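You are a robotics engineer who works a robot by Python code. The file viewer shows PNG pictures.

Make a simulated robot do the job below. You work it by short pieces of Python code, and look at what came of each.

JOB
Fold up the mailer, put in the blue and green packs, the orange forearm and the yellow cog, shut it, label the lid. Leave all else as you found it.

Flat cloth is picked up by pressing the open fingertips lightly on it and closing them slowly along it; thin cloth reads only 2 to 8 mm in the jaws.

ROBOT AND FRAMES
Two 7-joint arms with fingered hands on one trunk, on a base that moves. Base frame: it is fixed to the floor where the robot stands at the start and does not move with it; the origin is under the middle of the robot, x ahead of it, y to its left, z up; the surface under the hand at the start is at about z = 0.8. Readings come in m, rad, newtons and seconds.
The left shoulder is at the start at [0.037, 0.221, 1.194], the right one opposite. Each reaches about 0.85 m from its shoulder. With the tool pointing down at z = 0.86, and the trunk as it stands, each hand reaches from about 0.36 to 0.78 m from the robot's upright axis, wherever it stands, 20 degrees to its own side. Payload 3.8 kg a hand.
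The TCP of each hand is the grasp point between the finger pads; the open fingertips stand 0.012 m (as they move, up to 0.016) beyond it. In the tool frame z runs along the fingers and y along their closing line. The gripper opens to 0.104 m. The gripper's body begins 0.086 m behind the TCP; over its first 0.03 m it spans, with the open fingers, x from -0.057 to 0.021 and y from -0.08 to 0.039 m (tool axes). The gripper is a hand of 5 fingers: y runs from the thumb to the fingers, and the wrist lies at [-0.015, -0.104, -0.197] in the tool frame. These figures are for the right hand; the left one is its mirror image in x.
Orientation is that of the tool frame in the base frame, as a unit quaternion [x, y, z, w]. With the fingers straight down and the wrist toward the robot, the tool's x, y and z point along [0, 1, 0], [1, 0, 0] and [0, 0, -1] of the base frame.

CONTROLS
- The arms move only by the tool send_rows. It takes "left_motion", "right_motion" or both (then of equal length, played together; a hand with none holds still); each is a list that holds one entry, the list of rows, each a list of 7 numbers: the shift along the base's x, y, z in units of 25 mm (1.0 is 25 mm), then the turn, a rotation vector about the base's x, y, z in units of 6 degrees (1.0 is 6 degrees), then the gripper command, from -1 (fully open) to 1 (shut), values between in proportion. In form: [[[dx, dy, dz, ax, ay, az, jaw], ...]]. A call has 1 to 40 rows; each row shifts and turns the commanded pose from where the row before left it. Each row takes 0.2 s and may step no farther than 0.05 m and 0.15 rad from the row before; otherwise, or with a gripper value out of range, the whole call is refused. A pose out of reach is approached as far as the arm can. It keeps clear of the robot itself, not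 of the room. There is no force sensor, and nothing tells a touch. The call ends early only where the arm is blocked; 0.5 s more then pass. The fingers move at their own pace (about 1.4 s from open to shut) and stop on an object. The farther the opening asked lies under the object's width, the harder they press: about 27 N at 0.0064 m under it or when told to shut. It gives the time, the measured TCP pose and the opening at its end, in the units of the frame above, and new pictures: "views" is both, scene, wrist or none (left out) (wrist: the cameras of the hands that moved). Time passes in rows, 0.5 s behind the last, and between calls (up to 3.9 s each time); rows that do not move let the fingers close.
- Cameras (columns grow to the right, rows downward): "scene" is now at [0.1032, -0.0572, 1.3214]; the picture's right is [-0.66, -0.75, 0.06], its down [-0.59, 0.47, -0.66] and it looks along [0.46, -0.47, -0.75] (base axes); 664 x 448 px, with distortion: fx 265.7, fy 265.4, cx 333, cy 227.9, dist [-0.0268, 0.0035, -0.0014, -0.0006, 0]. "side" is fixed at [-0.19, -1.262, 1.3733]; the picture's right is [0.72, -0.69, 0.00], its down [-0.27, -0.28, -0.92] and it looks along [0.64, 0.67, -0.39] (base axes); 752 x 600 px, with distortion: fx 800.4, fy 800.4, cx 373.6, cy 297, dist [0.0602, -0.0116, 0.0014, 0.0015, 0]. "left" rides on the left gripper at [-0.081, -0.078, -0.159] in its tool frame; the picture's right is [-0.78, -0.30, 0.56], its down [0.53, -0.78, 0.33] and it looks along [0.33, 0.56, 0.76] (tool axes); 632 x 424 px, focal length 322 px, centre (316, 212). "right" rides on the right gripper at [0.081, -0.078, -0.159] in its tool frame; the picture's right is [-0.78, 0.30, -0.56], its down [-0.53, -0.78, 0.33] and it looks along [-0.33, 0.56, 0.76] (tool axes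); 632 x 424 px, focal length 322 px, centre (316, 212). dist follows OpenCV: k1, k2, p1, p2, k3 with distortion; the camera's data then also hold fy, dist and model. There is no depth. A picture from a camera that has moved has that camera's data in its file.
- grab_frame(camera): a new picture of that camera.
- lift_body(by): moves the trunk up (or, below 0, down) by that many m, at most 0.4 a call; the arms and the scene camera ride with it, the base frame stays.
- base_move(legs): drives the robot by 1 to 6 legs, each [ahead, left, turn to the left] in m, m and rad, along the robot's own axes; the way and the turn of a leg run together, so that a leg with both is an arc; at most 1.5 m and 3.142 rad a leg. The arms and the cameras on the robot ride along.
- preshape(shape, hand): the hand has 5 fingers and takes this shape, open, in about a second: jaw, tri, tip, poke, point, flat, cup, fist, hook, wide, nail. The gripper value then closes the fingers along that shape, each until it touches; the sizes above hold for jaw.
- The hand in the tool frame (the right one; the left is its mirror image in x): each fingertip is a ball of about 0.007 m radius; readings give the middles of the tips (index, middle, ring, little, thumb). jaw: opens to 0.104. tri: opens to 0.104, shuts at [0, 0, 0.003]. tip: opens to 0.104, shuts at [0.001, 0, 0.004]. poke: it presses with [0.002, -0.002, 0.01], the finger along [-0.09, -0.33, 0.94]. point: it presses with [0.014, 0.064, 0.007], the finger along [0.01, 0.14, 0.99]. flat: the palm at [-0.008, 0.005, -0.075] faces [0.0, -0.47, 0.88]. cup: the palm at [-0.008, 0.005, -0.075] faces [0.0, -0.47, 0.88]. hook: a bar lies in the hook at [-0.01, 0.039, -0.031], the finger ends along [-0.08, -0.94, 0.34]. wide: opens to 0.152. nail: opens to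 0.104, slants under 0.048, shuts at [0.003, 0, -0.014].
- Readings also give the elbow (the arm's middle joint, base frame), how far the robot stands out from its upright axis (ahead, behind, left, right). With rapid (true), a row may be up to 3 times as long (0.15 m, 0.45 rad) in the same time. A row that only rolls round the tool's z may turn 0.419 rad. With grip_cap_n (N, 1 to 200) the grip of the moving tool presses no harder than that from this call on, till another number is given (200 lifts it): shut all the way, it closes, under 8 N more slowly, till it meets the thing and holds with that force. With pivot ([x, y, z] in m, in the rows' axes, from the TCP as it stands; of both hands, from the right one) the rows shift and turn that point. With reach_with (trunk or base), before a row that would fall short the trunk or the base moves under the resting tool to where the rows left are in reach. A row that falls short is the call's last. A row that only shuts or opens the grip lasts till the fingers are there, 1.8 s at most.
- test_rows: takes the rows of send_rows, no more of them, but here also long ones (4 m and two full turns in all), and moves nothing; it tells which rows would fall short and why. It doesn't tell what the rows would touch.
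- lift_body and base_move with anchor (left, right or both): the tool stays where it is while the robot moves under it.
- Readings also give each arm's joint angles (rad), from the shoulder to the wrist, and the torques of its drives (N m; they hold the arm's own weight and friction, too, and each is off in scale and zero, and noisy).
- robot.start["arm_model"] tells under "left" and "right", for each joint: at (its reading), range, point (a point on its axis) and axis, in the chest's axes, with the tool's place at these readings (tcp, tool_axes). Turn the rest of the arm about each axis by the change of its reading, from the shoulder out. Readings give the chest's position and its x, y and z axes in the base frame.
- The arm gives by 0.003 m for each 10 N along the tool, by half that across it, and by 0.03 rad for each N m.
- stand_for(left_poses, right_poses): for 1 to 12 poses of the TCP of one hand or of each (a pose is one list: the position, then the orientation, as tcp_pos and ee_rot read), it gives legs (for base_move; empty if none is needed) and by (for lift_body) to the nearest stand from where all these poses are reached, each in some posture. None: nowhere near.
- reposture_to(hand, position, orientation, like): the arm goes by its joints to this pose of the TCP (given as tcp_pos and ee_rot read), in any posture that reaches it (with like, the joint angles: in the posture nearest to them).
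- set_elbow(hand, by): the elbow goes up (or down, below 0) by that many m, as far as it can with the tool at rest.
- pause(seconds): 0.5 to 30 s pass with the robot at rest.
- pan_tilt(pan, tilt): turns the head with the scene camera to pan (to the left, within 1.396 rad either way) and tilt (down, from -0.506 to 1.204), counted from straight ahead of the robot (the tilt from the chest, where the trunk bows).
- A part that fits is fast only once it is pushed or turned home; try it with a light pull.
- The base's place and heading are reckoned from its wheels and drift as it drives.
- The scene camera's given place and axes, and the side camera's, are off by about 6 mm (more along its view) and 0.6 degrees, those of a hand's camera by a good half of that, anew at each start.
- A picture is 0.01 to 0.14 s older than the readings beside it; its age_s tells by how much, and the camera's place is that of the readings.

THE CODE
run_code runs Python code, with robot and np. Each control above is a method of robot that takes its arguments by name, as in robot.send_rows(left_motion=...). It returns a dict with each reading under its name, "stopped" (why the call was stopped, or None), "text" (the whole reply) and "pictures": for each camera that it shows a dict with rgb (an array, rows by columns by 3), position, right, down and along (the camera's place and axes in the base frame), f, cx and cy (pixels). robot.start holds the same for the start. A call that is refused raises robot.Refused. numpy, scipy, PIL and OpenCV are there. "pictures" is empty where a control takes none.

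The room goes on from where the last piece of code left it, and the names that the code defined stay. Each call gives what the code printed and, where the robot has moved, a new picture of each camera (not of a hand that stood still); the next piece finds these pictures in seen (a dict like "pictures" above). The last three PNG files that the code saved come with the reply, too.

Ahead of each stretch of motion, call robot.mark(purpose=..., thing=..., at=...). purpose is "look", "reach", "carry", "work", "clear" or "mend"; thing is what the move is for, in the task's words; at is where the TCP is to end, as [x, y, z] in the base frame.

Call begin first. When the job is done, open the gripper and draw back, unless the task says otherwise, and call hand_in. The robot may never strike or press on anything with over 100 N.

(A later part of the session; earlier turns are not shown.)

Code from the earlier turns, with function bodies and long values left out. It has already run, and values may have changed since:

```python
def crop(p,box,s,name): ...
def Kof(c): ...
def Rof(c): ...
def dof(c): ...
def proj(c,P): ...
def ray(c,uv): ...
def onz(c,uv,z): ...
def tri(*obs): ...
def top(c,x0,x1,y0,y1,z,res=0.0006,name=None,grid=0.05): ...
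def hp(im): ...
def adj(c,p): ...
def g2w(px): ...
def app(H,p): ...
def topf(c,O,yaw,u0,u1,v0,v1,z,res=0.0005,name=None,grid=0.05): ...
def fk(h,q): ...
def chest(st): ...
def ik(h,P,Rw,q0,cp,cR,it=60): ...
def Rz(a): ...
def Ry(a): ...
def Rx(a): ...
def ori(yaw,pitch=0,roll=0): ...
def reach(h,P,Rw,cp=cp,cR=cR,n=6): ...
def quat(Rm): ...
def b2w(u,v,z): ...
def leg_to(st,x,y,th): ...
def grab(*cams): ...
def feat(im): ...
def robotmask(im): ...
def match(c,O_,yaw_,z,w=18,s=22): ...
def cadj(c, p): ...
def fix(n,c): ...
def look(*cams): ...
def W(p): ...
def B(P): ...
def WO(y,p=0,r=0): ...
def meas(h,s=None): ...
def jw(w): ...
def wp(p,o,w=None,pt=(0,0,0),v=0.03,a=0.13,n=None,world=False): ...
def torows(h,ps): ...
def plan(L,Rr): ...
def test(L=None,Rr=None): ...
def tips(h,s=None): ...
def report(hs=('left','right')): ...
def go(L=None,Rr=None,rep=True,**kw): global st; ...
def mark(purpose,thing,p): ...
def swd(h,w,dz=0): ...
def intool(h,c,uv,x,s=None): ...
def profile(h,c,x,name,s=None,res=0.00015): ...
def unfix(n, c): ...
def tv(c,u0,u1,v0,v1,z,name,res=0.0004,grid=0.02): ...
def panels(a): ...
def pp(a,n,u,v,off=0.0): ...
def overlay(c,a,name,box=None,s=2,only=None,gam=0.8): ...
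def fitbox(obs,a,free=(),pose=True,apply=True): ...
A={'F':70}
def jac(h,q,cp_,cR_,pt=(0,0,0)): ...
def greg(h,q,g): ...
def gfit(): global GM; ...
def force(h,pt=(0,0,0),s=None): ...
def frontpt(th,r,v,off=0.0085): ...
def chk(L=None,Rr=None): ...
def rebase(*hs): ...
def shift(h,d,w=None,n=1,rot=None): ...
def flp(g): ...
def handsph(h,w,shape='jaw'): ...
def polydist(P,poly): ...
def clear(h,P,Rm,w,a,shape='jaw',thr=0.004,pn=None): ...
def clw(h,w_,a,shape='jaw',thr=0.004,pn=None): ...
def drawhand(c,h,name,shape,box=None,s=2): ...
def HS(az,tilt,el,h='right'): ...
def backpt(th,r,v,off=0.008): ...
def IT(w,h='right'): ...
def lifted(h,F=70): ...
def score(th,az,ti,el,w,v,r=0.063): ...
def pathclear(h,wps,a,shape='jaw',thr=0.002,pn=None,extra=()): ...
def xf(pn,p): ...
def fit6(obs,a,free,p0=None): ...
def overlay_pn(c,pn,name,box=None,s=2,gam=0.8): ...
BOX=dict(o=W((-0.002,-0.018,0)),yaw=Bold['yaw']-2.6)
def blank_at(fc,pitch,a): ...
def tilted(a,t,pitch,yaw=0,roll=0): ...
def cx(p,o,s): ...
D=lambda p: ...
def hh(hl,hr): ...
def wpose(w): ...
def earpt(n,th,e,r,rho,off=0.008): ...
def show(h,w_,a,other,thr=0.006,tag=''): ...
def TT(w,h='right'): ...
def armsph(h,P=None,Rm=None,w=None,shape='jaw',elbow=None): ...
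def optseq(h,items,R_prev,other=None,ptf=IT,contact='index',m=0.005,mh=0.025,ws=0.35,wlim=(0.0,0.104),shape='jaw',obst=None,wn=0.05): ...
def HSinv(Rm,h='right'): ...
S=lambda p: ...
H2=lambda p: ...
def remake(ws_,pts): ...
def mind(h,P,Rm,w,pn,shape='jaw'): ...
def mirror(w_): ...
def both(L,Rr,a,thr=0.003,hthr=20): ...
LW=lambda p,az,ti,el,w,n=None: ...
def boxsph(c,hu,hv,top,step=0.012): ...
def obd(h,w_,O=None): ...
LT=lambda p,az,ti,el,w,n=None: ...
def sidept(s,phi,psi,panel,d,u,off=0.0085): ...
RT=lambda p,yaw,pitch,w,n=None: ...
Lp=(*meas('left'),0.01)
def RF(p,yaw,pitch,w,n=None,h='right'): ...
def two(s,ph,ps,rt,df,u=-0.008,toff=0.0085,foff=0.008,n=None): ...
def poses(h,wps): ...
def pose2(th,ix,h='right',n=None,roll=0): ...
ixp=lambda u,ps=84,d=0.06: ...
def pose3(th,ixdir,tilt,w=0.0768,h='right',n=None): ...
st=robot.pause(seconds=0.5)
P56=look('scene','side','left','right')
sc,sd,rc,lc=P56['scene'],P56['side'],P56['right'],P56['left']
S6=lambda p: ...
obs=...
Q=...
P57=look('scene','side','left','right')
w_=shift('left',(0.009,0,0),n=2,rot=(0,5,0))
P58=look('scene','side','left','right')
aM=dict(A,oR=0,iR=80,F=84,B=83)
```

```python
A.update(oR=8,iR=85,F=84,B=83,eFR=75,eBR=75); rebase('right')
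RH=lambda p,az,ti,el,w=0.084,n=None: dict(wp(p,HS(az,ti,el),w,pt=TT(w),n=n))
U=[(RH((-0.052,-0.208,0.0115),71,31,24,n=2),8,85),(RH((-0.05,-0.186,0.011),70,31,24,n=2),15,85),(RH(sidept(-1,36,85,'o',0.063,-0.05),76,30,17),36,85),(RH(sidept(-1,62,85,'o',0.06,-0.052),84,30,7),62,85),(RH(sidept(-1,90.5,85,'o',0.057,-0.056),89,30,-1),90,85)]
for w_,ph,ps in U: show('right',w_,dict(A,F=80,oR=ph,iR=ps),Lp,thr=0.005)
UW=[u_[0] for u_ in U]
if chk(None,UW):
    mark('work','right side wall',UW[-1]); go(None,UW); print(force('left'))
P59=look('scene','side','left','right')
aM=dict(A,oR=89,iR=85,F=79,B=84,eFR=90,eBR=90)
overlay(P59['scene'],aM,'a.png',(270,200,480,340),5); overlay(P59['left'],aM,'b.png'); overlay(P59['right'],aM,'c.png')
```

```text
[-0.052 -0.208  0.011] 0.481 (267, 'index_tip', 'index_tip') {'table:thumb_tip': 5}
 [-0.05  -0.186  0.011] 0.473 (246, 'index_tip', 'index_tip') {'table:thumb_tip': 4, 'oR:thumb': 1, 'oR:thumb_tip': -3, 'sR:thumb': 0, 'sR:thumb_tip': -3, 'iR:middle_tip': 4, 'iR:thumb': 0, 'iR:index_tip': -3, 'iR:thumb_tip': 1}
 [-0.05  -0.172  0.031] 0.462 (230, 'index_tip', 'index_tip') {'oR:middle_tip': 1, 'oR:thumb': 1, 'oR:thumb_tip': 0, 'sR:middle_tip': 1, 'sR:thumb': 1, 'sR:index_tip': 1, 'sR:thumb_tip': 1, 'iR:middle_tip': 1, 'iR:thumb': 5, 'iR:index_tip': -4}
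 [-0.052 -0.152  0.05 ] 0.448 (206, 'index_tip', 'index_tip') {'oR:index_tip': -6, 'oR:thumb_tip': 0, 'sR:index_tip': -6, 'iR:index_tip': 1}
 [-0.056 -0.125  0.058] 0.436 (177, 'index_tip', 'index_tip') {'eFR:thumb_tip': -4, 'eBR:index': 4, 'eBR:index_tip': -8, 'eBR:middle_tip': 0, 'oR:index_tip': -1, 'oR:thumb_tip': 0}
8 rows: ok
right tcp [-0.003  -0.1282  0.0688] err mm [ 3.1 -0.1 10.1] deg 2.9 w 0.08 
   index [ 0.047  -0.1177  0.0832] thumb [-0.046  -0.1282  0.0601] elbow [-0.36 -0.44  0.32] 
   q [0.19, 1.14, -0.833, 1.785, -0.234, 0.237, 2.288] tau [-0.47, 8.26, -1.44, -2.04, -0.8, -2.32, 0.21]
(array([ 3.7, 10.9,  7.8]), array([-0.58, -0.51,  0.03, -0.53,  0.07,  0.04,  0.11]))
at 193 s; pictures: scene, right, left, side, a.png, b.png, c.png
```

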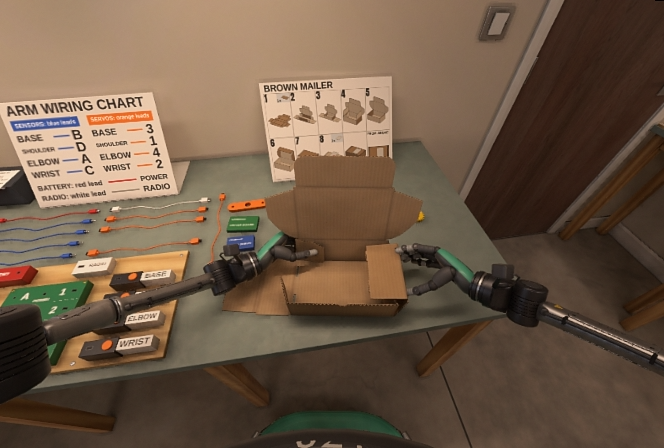

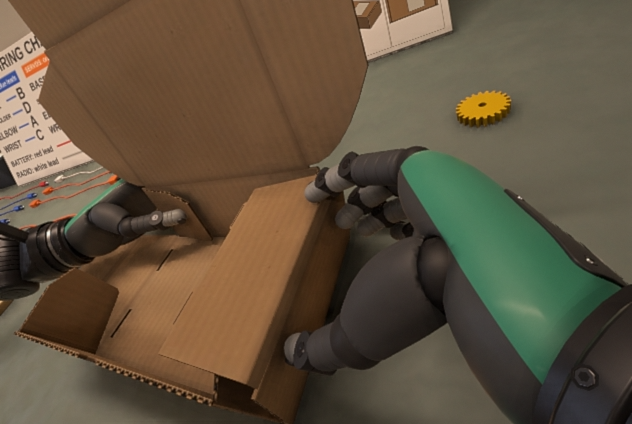

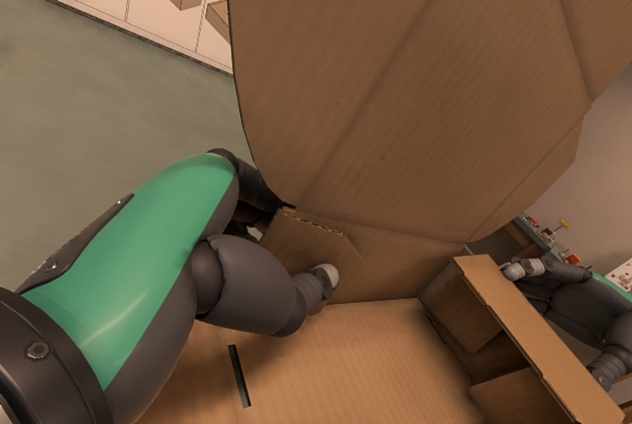

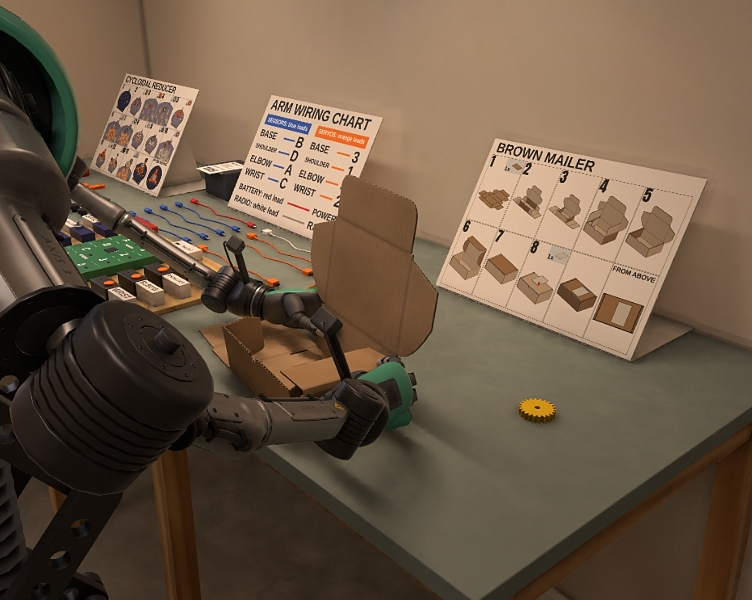

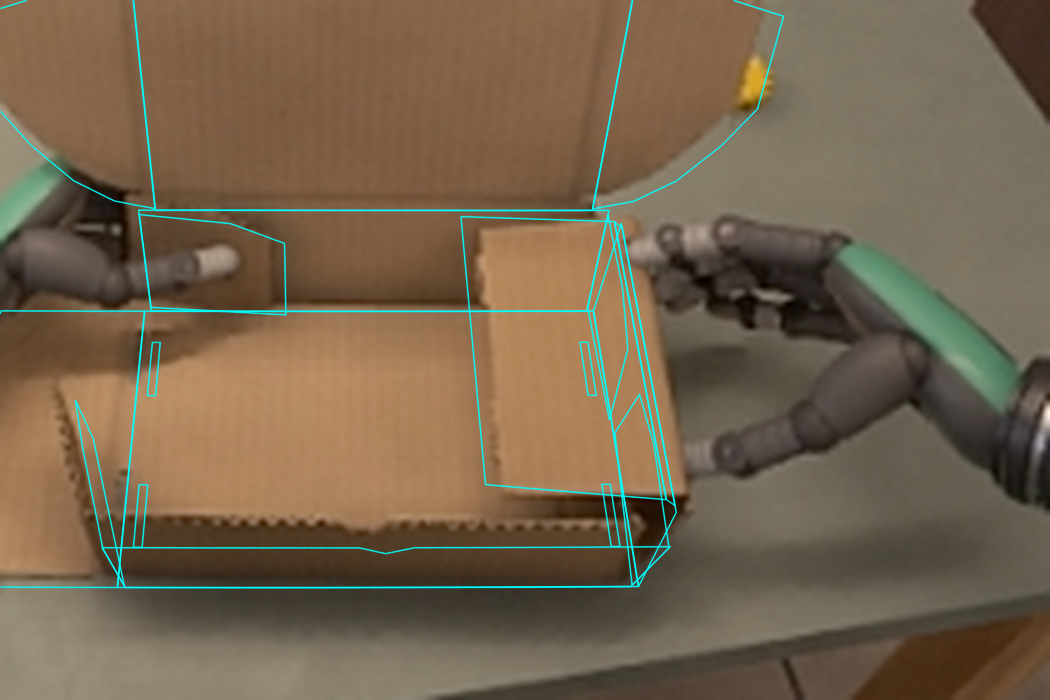

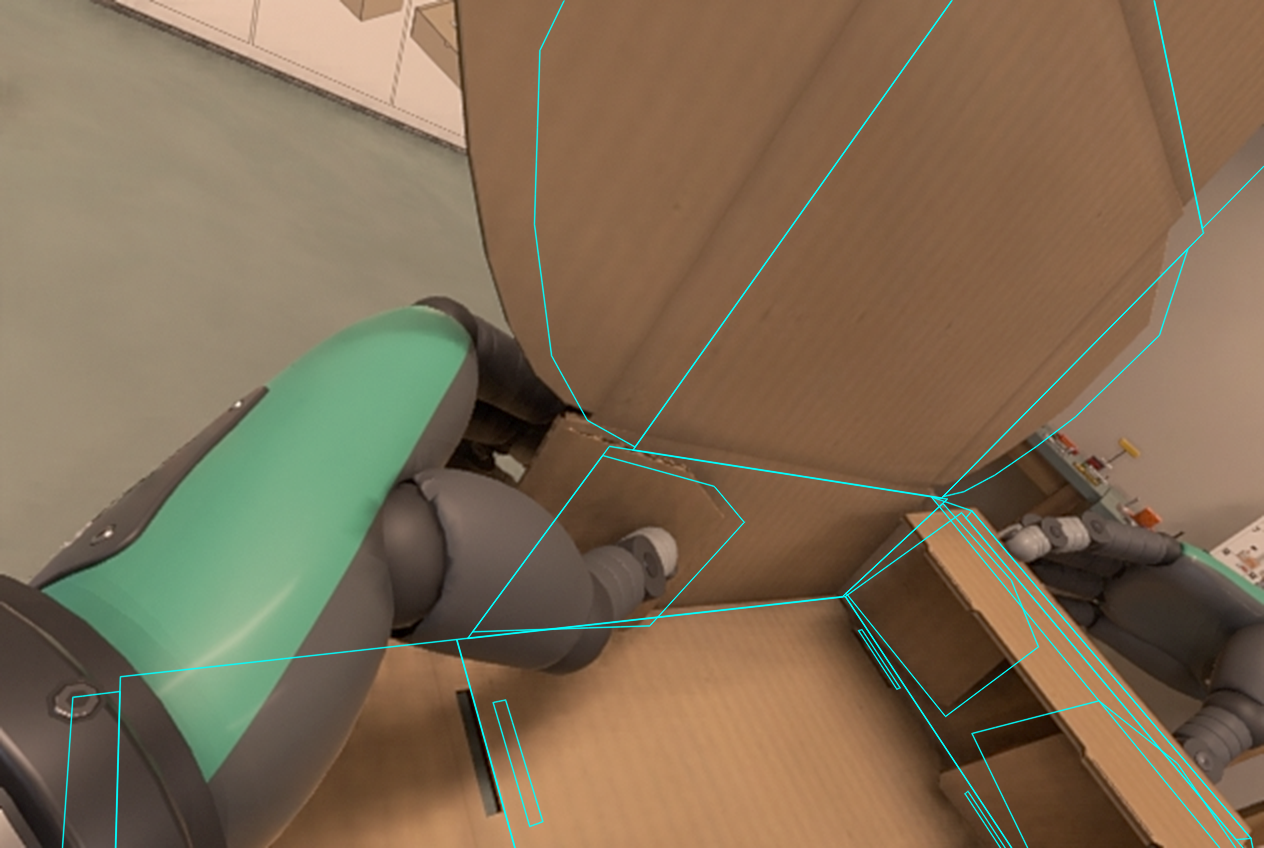

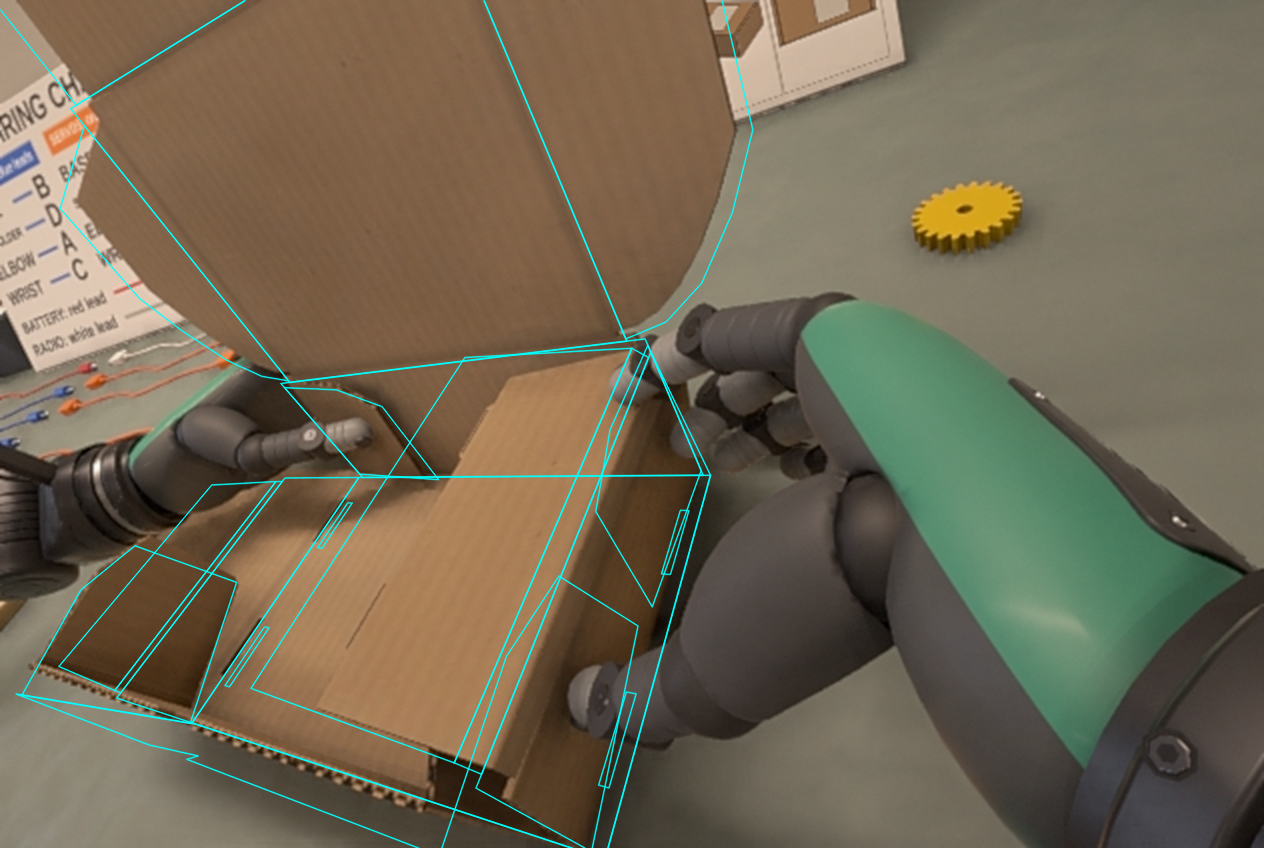

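```python
sc,sd,rc,lc=P59['scene'],P59['side'],P59['right'],P59['left']
S5=lambda p:cx(p,(270,200),5)
A.update(F=84,B=82,eFR=88,eBR=85,oR=76,iR=112)
obs=[(lc,H2((462,690)),'base',0.055,0.109),(lc,H2((494,813)),'base',0.024,0.109),(lc,H2((843,593)),'base',0.074,-0.114),(rc,H2((335,500)),'base',0.055,0.109),(rc,H2((322,537)),'base',0.024,0.109),(rc,H2((262,617)),'base',-0.024,0.109),(rc,H2((226,671)),'base',-0.055,0.109),
(sc,S5((140,327)),'base',0.055,0.109),(sc,S5((123,470)),'base',-0.024,0.109),(sc,S5((90,517)),'F',-0.149,0.113),(sc,S5((643,524)),'F',-0.149,-0.113),(rc,H2((428,807)),'F',-0.149,-0.113),(rc,H2((32,663)),'F',-0.149,0.113),
(rc,H2((318,710)),'iR',-0.068,-0.272),(rc,H2((510,377)),'iR',0.068,-0.272),(lc,H2((906,514)),'iR',0.068,-0.272),(rc,H2((506,797)),'oR',-0.074,-0.191),(sc,S5((690,512)),'oR',-0.074,-0.191),(lc,H2((583,415)),'B',0.149,0.108),(rc,H2((618,332)),'B',0.149,-0.108)]
obs=[o for o in obs if o[1] not in (H2((335,500)),H2((322,537)))]
fitbox(obs,A,('oR','iR','B','F'))
overlay(lc,A,'a.png'); overlay(rc,A,'b.png'); print(tips('right')); print(tips('left')); print(force('right',IT(0.08)))
```

```text
shift [0.0032 0.0088] turn -0.91 {'oR': np.float64(74.9), 'iR': np.float64(110.1), 'B': np.float64(80.1), 'F': np.float64(84.2)} res [3.5 3.6 4.4 0.3 2.1 1.4 1.  2.1 0.5 6.4 2.6 2.2 1.9 2.4 2.7 0.8 0.7 2.1]
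[[ 0.0458 -0.1257  0.0832]
 [ 0.0435 -0.1395  0.0579]
 [ 0.046  -0.1516  0.0462]
 [ 0.0466 -0.1713  0.04  ]
 [-0.047  -0.1377  0.0601]]
[[0.0861 0.0639 0.0482]
 [0.0841 0.0677 0.0335]
 [0.0826 0.0757 0.0182]
 [0.0868 0.0898 0.0064]
 [0.067  0.0673 0.0447]]
(array([-8.2, -5.7, 22.3]), array([-1.28,  0.31,  0.53,  1.17, -0.09, -0.15,  0.26]))
at 193 s; pictures: a.png, b.png
```

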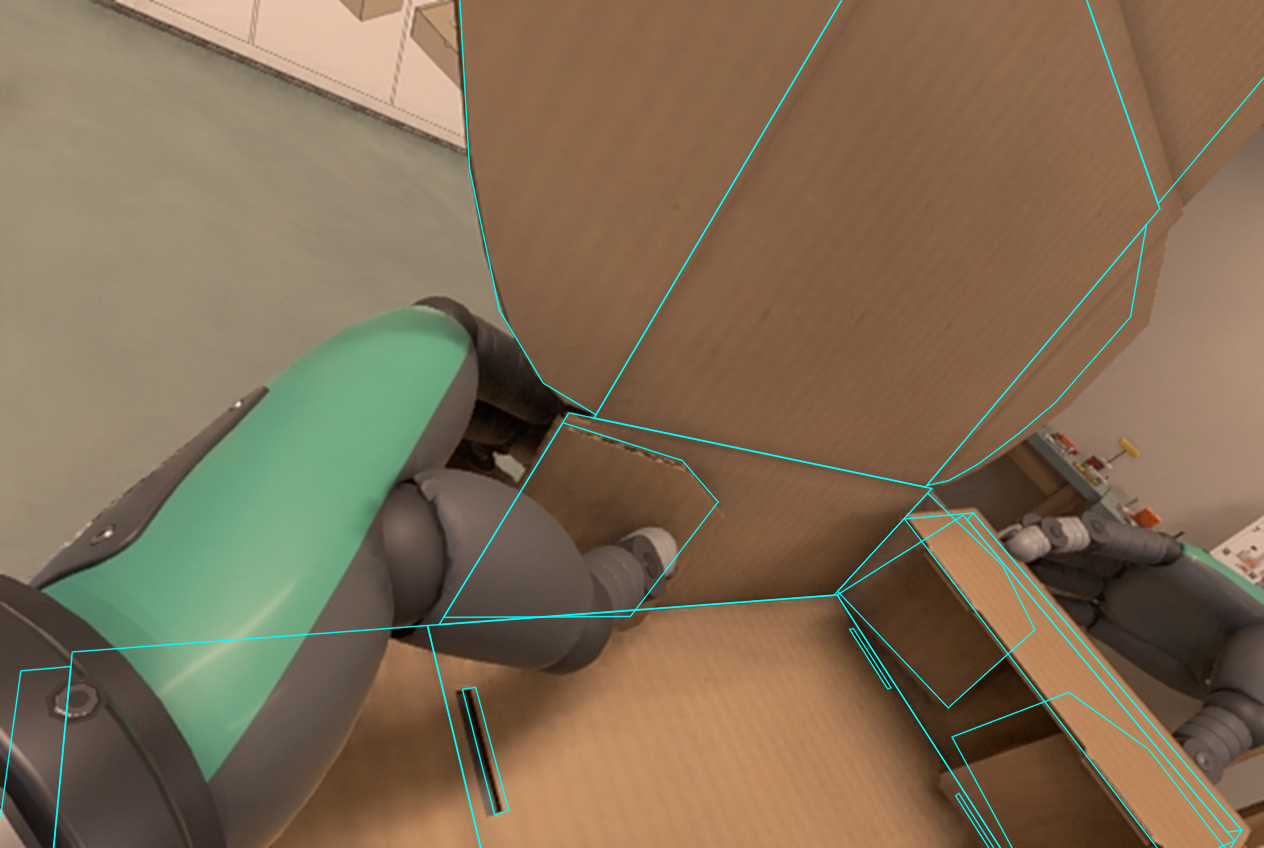

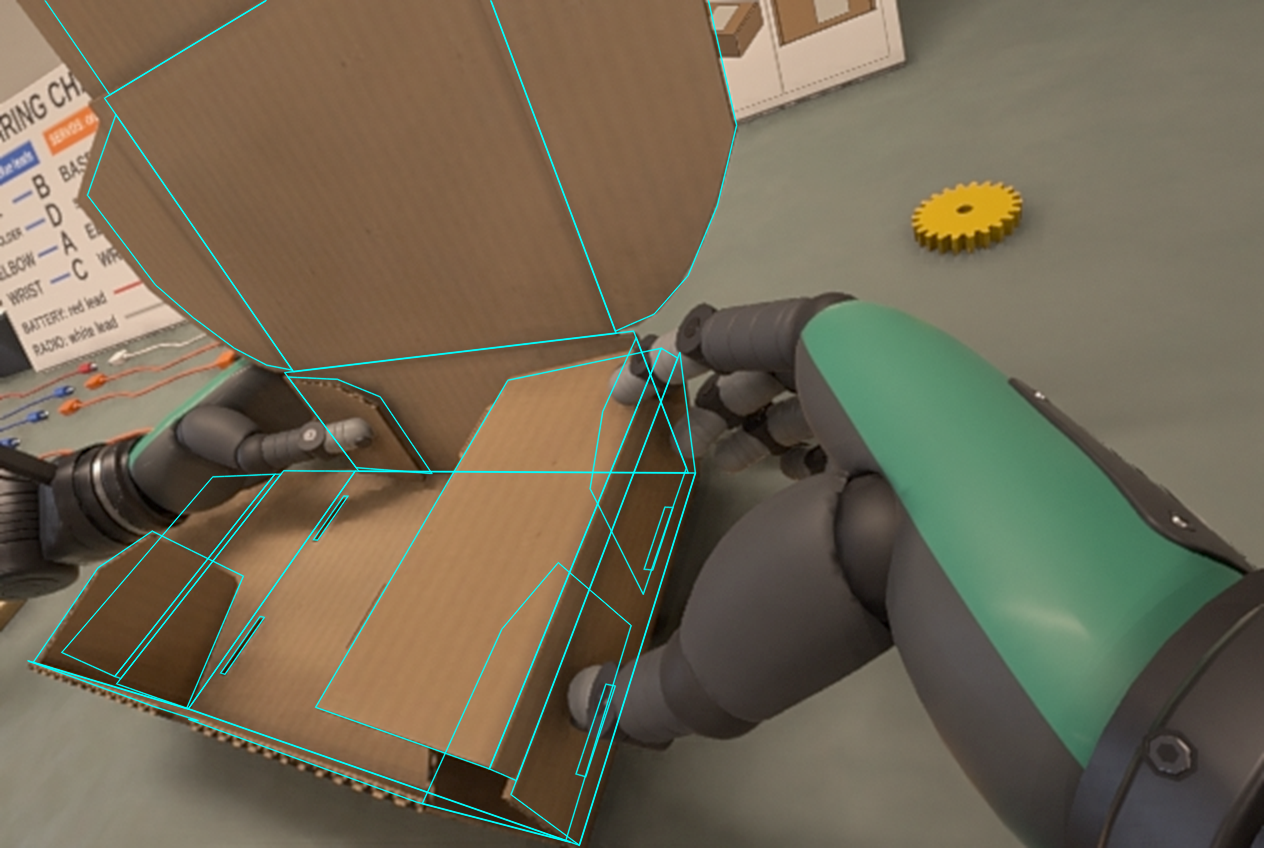

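```python
V=[RH((-0.048,-0.137,0.06),87,30,13,n=1),RH((-0.049,-0.137,0.06),76,30,8,n=2),RH((-0.055,-0.132,0.057),81,30,-4,n=2),RH((-0.066,-0.1255,0.055),90,30,-4,n=2)]
for w_,ph in zip(V,(75,75,80,90)):
    show('right',w_,dict(A,oR=ph,iR=95,eFR=90,eBR=90),Lp,thr=0.004,tag=B(w_['P']+w_['R']@(np.array(IT(0.084))-TT(0.084))).round(3))
lw=shift('left',(-0.006,0,0),n=2,rot=(0,-5,0))
mark('mend','right side wall (set upright)',V[-1]); go([7,lw],V); print(force('left'),force('right',IT(0.08)))
P60=look('scene','side','left','right')
aM=dict(A,oR=89,iR=92,B=87,eFR=90,eBR=90)
overlay(P60['scene'],aM,'a.png',(270,200,480,340),5); overlay(P60['left'],aM,'b.png'); overlay(P60['right'],aM,'c.png')
```

```text
[ 0.048 -0.127  0.084] [-0.048 -0.137  0.06 ] 0.45 (174, 'index_tip', 'index_tip') {'oR:middle': 4, 'oR:middle_tip': -8, 'oR:thumb_tip': -4, 'sR:middle': 4, 'sR:middle_tip': -4, 'sR:index_tip': -1, 'sR:thumb_tip': 3, 'iR:middle_tip': 2, 'iR:index_tip': -4}
[ 0.048 -0.15   0.076] [-0.049 -0.137  0.06 ] 0.42 (196, 'index_tip', 'index_tip') {'oR:thumb_tip': -4, 'sR:thumb_tip': 3}
[ 0.043 -0.147  0.056] [-0.055 -0.132  0.057] 0.418 (192, 'index_tip', 'index_tip') {'oR:thumb_tip': -2}
[ 0.033 -0.125  0.054] [-0.066 -0.126  0.055] 0.431 (172, 'index_tip', 'index_tip') {'oR:index_tip': 1, 'oR:thumb_tip': 1}
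left tcp [0.0669 0.0621 0.0415] err mm [3.6 1.3 0.8] deg 0.4 w 0.0083 
   index [0.0809 0.0559 0.0487] thumb [0.061  0.0611 0.0436] elbow [-0.25  0.4   0.26] 
   q [0.691, 0.663, -1.382, 1.192, 0.4, 0.6, 1.758] tau [8.96, 2.6, 4.27, 3.43, -0.34, 0.3, -0.03]
right tcp [-0.0137 -0.1314  0.0531] err mm [ 2.4 -1.8 -0.3] deg 0.3 w 0.0839 
   index [ 0.0363 -0.1282  0.0529] thumb [-0.0637 -0.127   0.0545] elbow [-0.35 -0.46  0.32] 
   q [0.297, 1.173, -1.007, 1.82, -0.07, 0.15, 2.217] tau [8.02, 6.68, 3.99, 2.97, 0.01, 1.53, -0.02]
(array([1. , 1.8, 5.4]), array([-0.05,  0.19,  0.29,  0.23, -0.08, -0.04,  0.03])) (array([ 0.2, -3.2,  0.3]), array([ 0.65, -0.38, -0.3 , -1.09, -0.03,  0.17,  0.  ]))
at 195 s; pictures: scene, right, left, side, a.png, b.png, c.png
```

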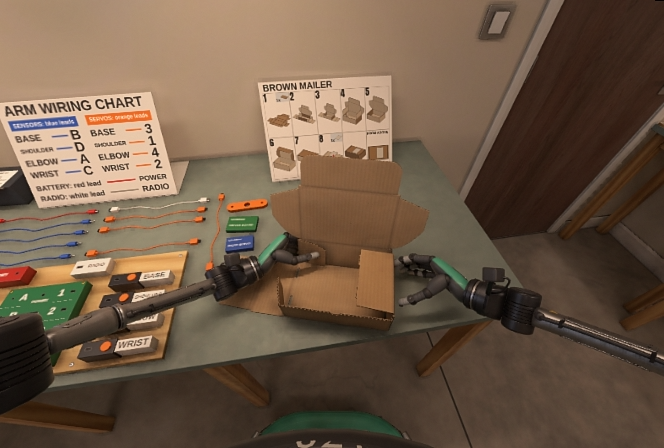

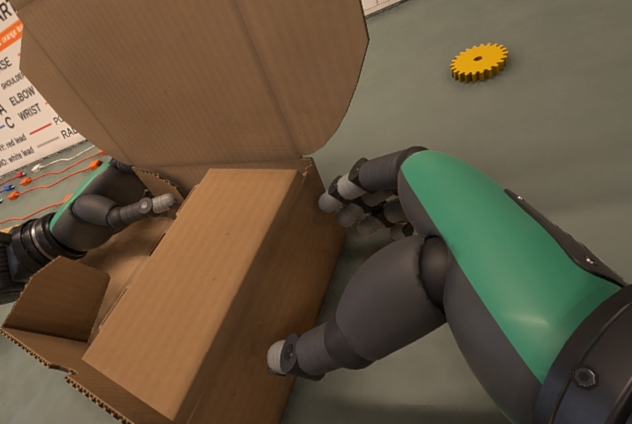

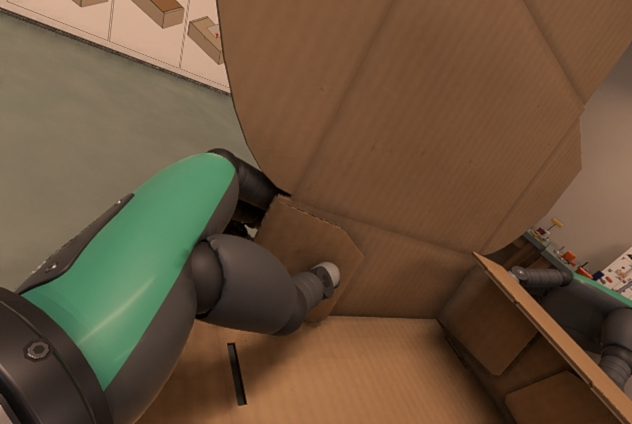

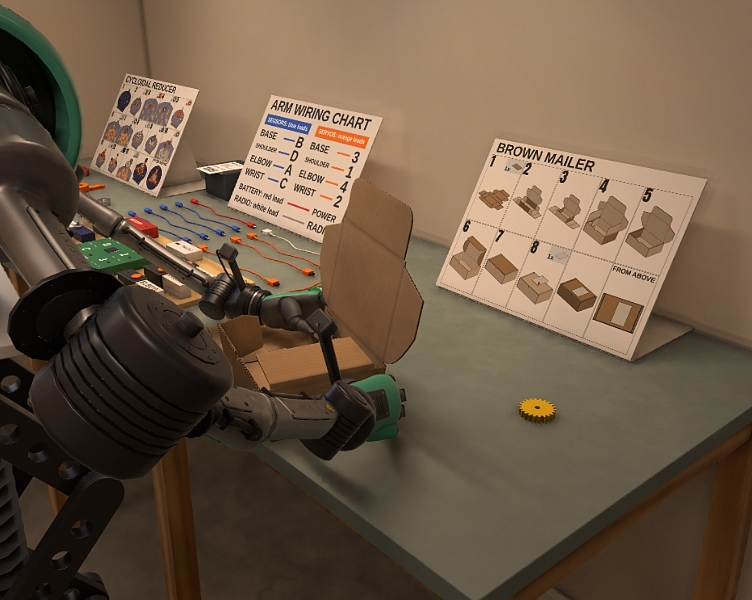

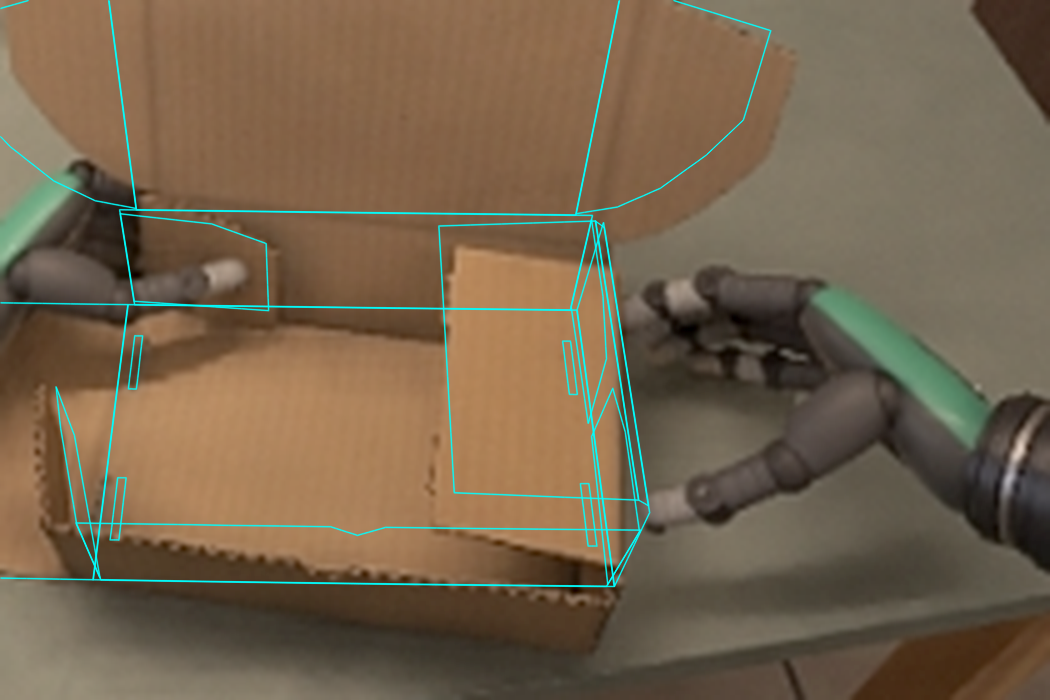

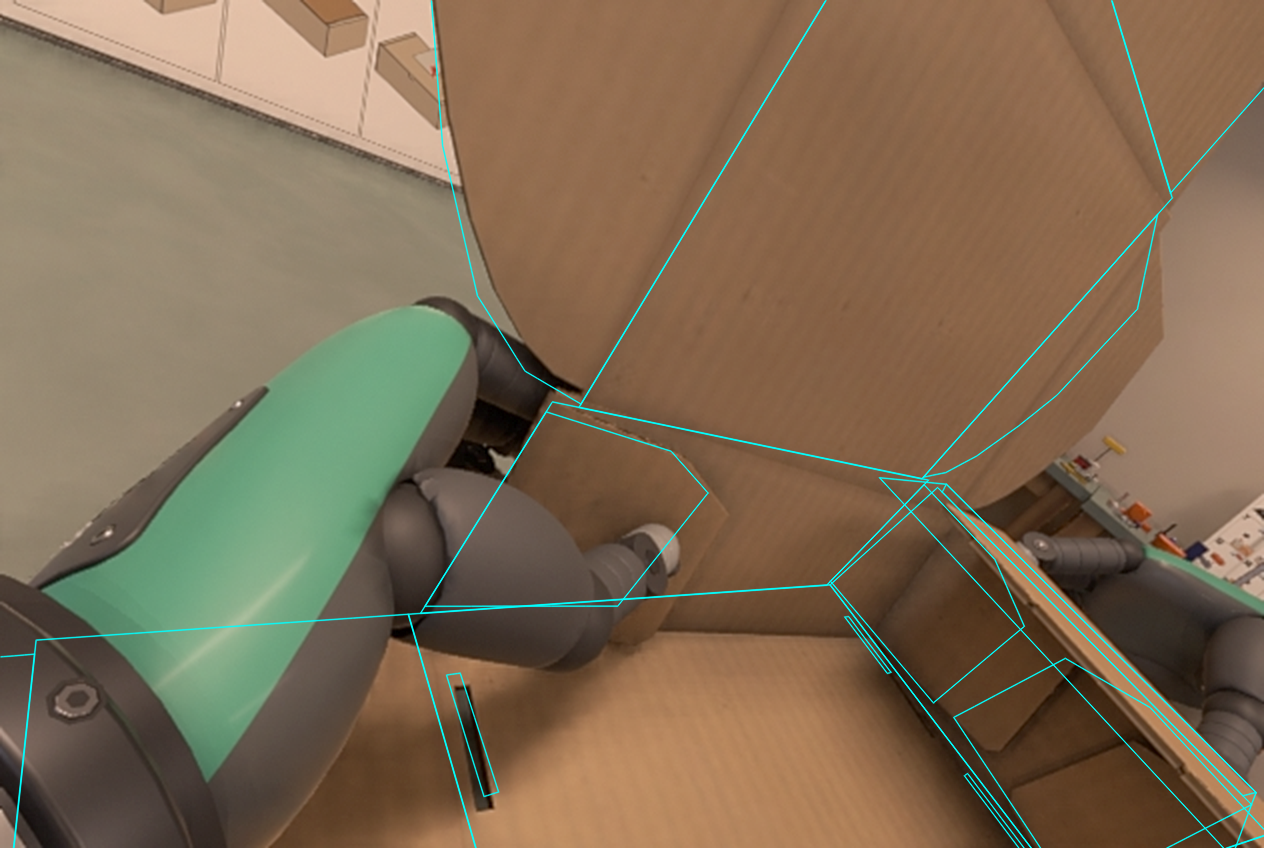

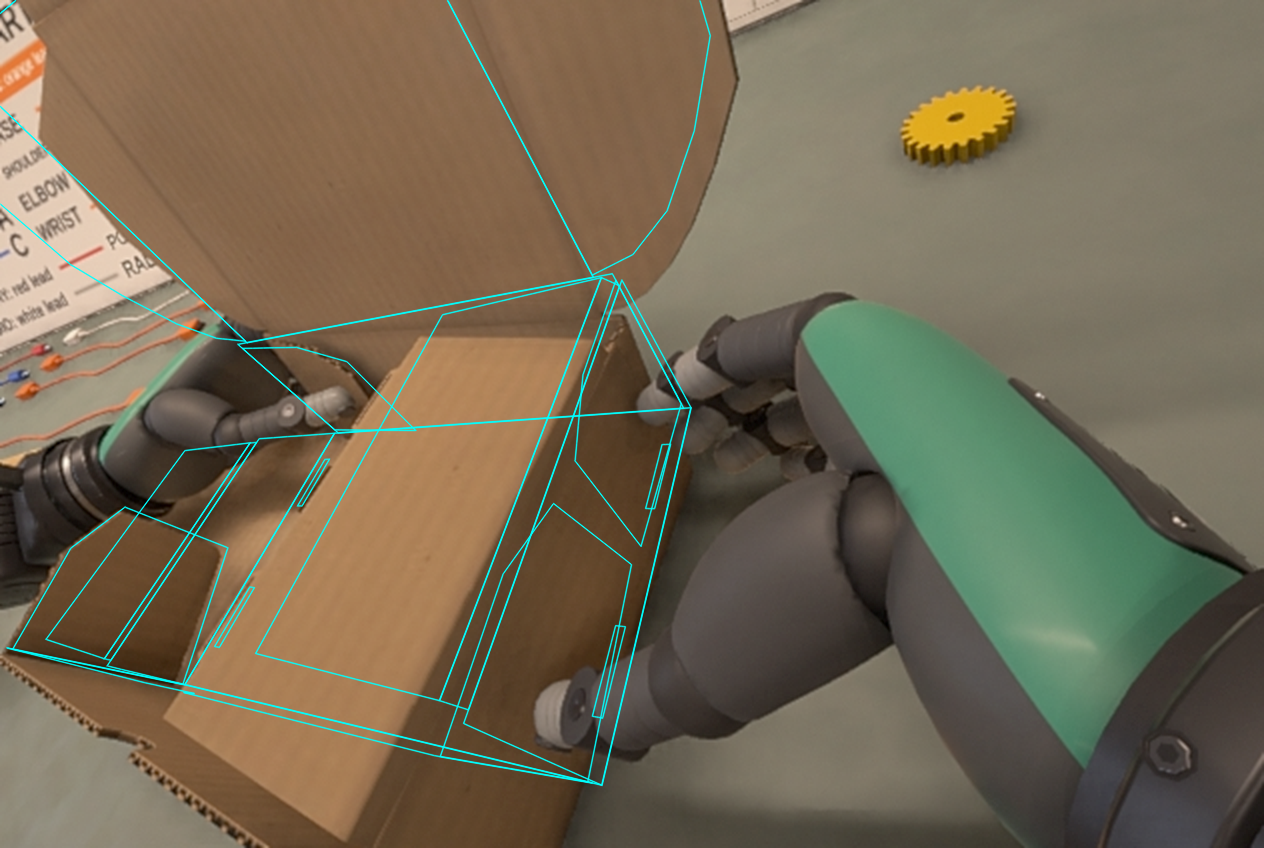

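```python
sc,sd,rc,lc=P60['scene'],P60['side'],P60['right'],P60['left']
A.update(F=84,B=80,eFR=88,eBR=85,oR=86,iR=95)
obs=[(lc,H2((462,686)),'base',0.055,0.109),(lc,H2((486,808)),'base',0.024,0.109),(lc,H2((876,637)),'base',0.074,-0.114),
(sc,S5((47,523)),'F',-0.149,0.113),(sc,S5((612,602)),'F',-0.149,-0.113),(sc,S5((595,655)),'base',-0.074,-0.115),(rc,H2((2,659)),'F',-0.149,0.113),
(rc,H2((164,717)),'iR',-0.068,-0.272),(rc,H2((419,337)),'iR',0.068,-0.272),(lc,H2((947,502)),'iR',0.068,-0.272),(rc,H2((624,316)),'oR',0.074,-0.191),(sc,S5((456,247)),'iR',0.068,-0.272),(sc,S5((436,529)),'iR',-0.068,-0.272),(lc,H2((577,391)),'B',0.149,0.108),(rc,H2((612,312)),'B',0.149,-0.108),(sc,S5((150,196)),'B',0.149,0.106),(sd,(384,362),'B',0.149,-0.108)]
fitbox(obs,A,('oR','iR','B','F'))
overlay(lc,A,'a.png'); overlay(rc,A,'b.png'); overlay(sc,A,'c.png',(200,140,480,360),4); print(tips('right')); print(tips('left')); print(BOX, W((-0.074,-0.1165,0)))
```

```text
shift [-0.0153  0.0036] turn -6.44 {'oR': np.float64(86.0), 'iR': np.float64(87.5), 'B': np.float64(77.6), 'F': np.float64(84.0)} res [ 3.1  4.3  5.3  1.   1.3  1.9  7.9  3.1  2.5  0.5 11.5  1.   1.1  1.5  4.4  0.5  1.4]
[[ 0.0661 -0.1252  0.0529]
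 [ 0.0654 -0.1332  0.0389]
 [ 0.0653 -0.145   0.0261]
 [ 0.0669 -0.1647  0.0201]
 [-0.0334 -0.1352  0.0545]]
[[0.0898 0.0627 0.0487]
 [0.086  0.0673 0.0329]
 [0.0849 0.0754 0.0166]
 [0.0901 0.0898 0.0055]
 [0.0694 0.0657 0.0436]]
{'o': array([ 0.4343, -0.4555,  0.8014]), 'yaw': np.float64(-18.966957355877184)} [ 0.3265 -0.5416  0.8014]
at 195 s; pictures: a.png, b.png, c.png
```

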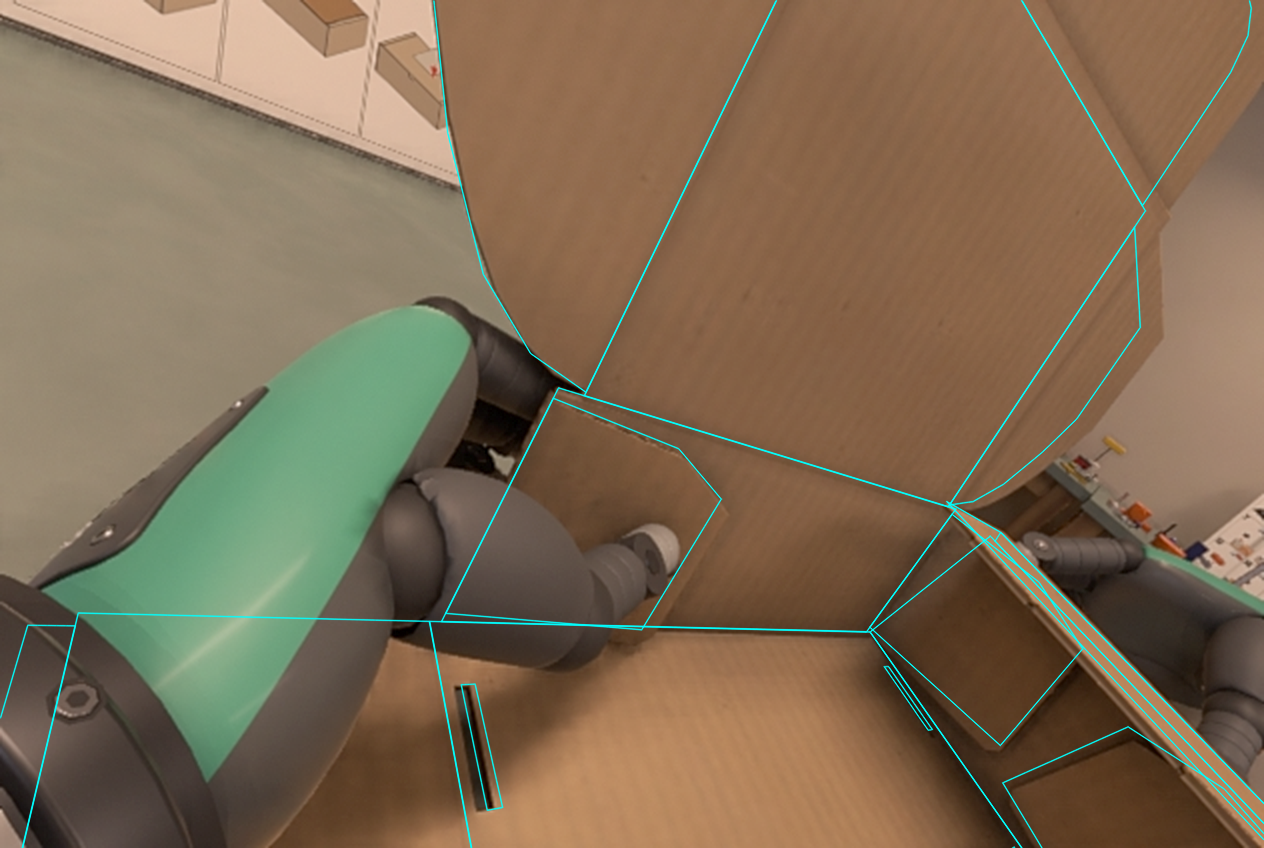

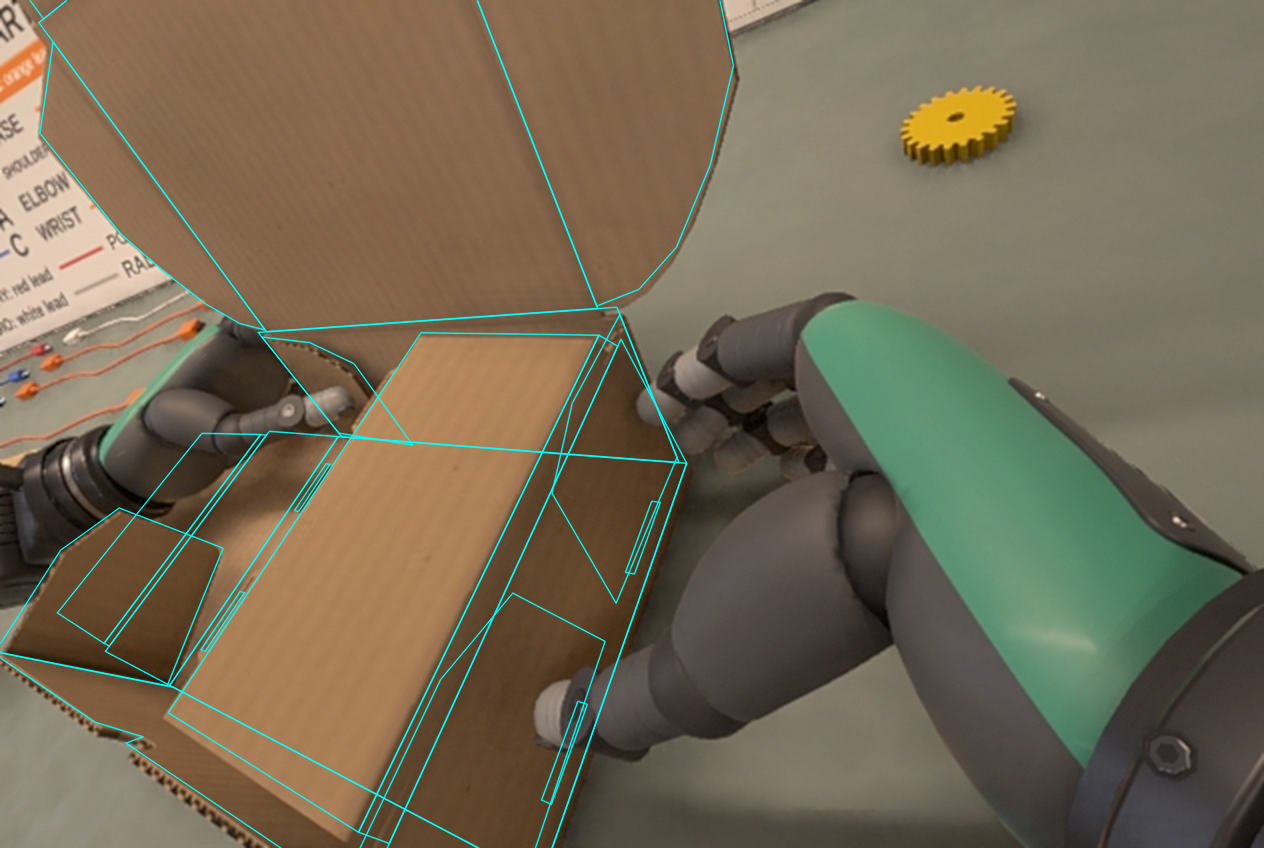

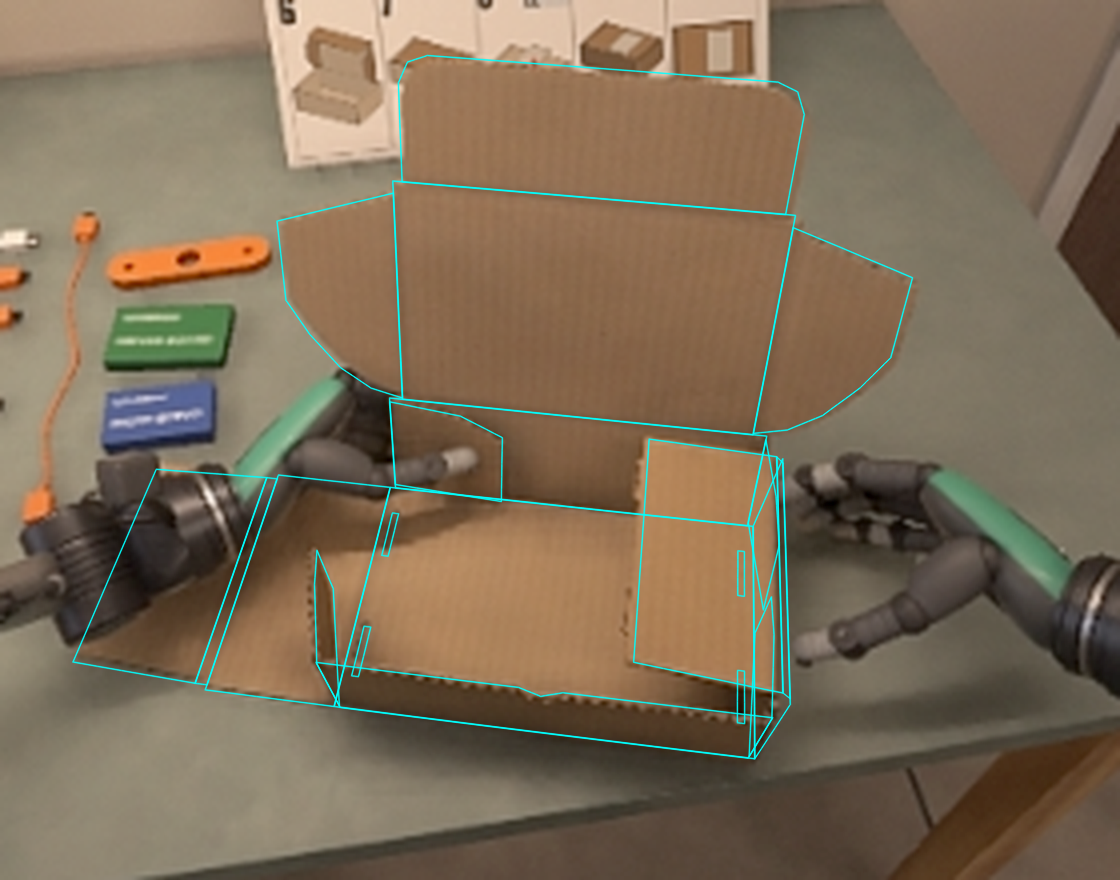

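```python
f0=[]
for k in range(5):
    st=robot.pause(seconds=2.5); f0.append(force('right',IT(0.084))[0]); print(f0[-1],force('left')[0],tips('right')[0],st['right_grip_width'],st['left_grip_width'])
```

```text
[ 0.1 -4.6  0.1] [0.  2.2 6.6] [ 0.0632 -0.1247  0.0524] 0.0852 0.0095
[-0.6 -4.2  0.4] [0.7 2.1 8. ] [ 0.0644 -0.1236  0.0522] 0.085 0.0095
[-0.3 -4.2  0.5] [1.2 1.5 7.3] [ 0.0646 -0.1237  0.052 ] 0.085 0.01
[ 0.7 -3.3 -0.2] [-0.   2.7  7.5] [ 0.0647 -0.1235  0.0521] 0.0847 0.01
[-0.7 -5.1  0.8] [0.1 2.1 7.3] [ 0.0639 -0.1233  0.0519] 0.0857 0.0105
at 207 s; pictures: scene, side
```

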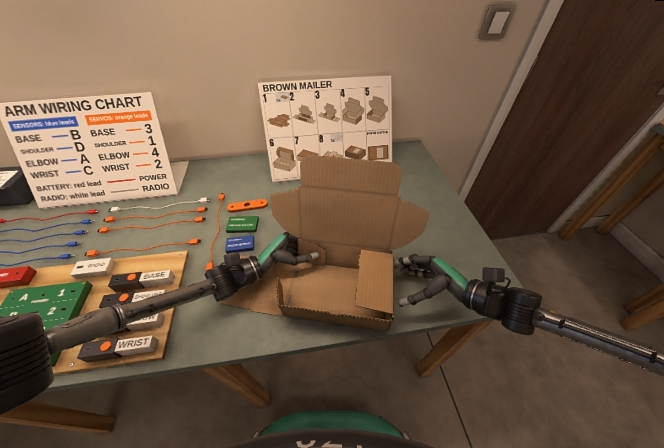

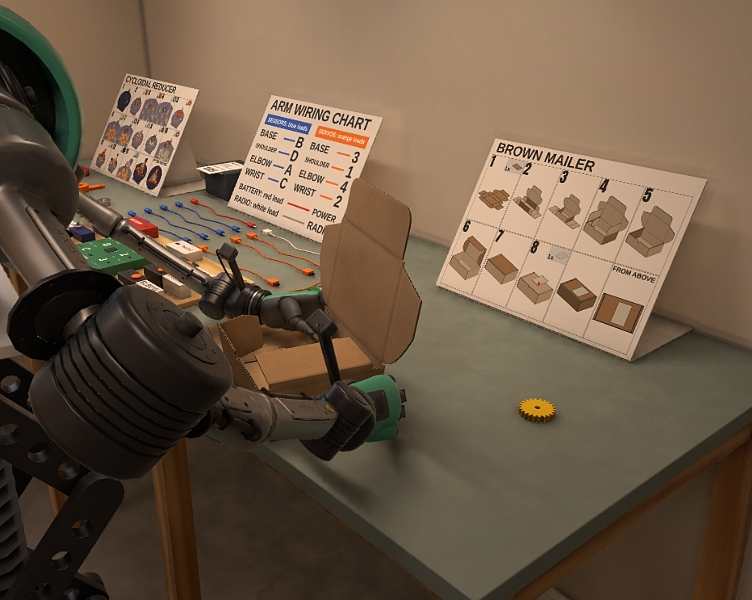

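```python
Pl,Rl=meas('left'); print(HSinv(Rl,'left'),B(Pl))
for az,ti,el in [(None,None,None),(96,20,16),(96,22,20),(96,18,14),(92,22,20)]:
    Rm=Rl if az is None else HS(az,ti,el,'left')
    C,r,nm=handsph('left',0.008); X=B(Pl+C@Rm.T)
    print(az,ti,el,{k[0]+':'+k[1]:v for k,v in clear('left',Pl+(0 if az is None else Rz(BOX['yaw'])@np.array([-0.008,0,0])),Rm,0.008,dict(A,B=78 if az is None else 88),thr=0.012).items() if k[0] not in('B','eBL') or k[1][:4]=='palm'})
overlay(P60['side'],None,'a.png',(180,250,400,400),5,gam=0.7)
```

```text
[85. 14. 10.] [0.0742 0.0679 0.0425]
None None None {'table:ring_tip': 10, 'table:little': 3, 'table:little_tip': -2, 'table:palm2': 12, 'lid:index': 7, 'flL:palm0': 9, 'flL:index': 3}
96 20 16 {'table:little': 9, 'table:little_tip': 3, 'lid:index': 9, 'flL:palm0': 2, 'flL:index': 10}
96 22 20 {'table:little_tip': 6, 'lid:index': 7, 'flL:palm0': -1, 'flL:index': 8}
96 18 14 {'table:ring_tip': 12, 'table:little': 7, 'table:little_tip': 1, 'lid:index': 11, 'flL:palm0': 6, 'flL:index': 11}
92 22 20 {'table:little_tip': 6, 'lid:index': 7, 'flL:palm0': -5, 'flL:index': 3}
at 207 s; pictures: a.png
```

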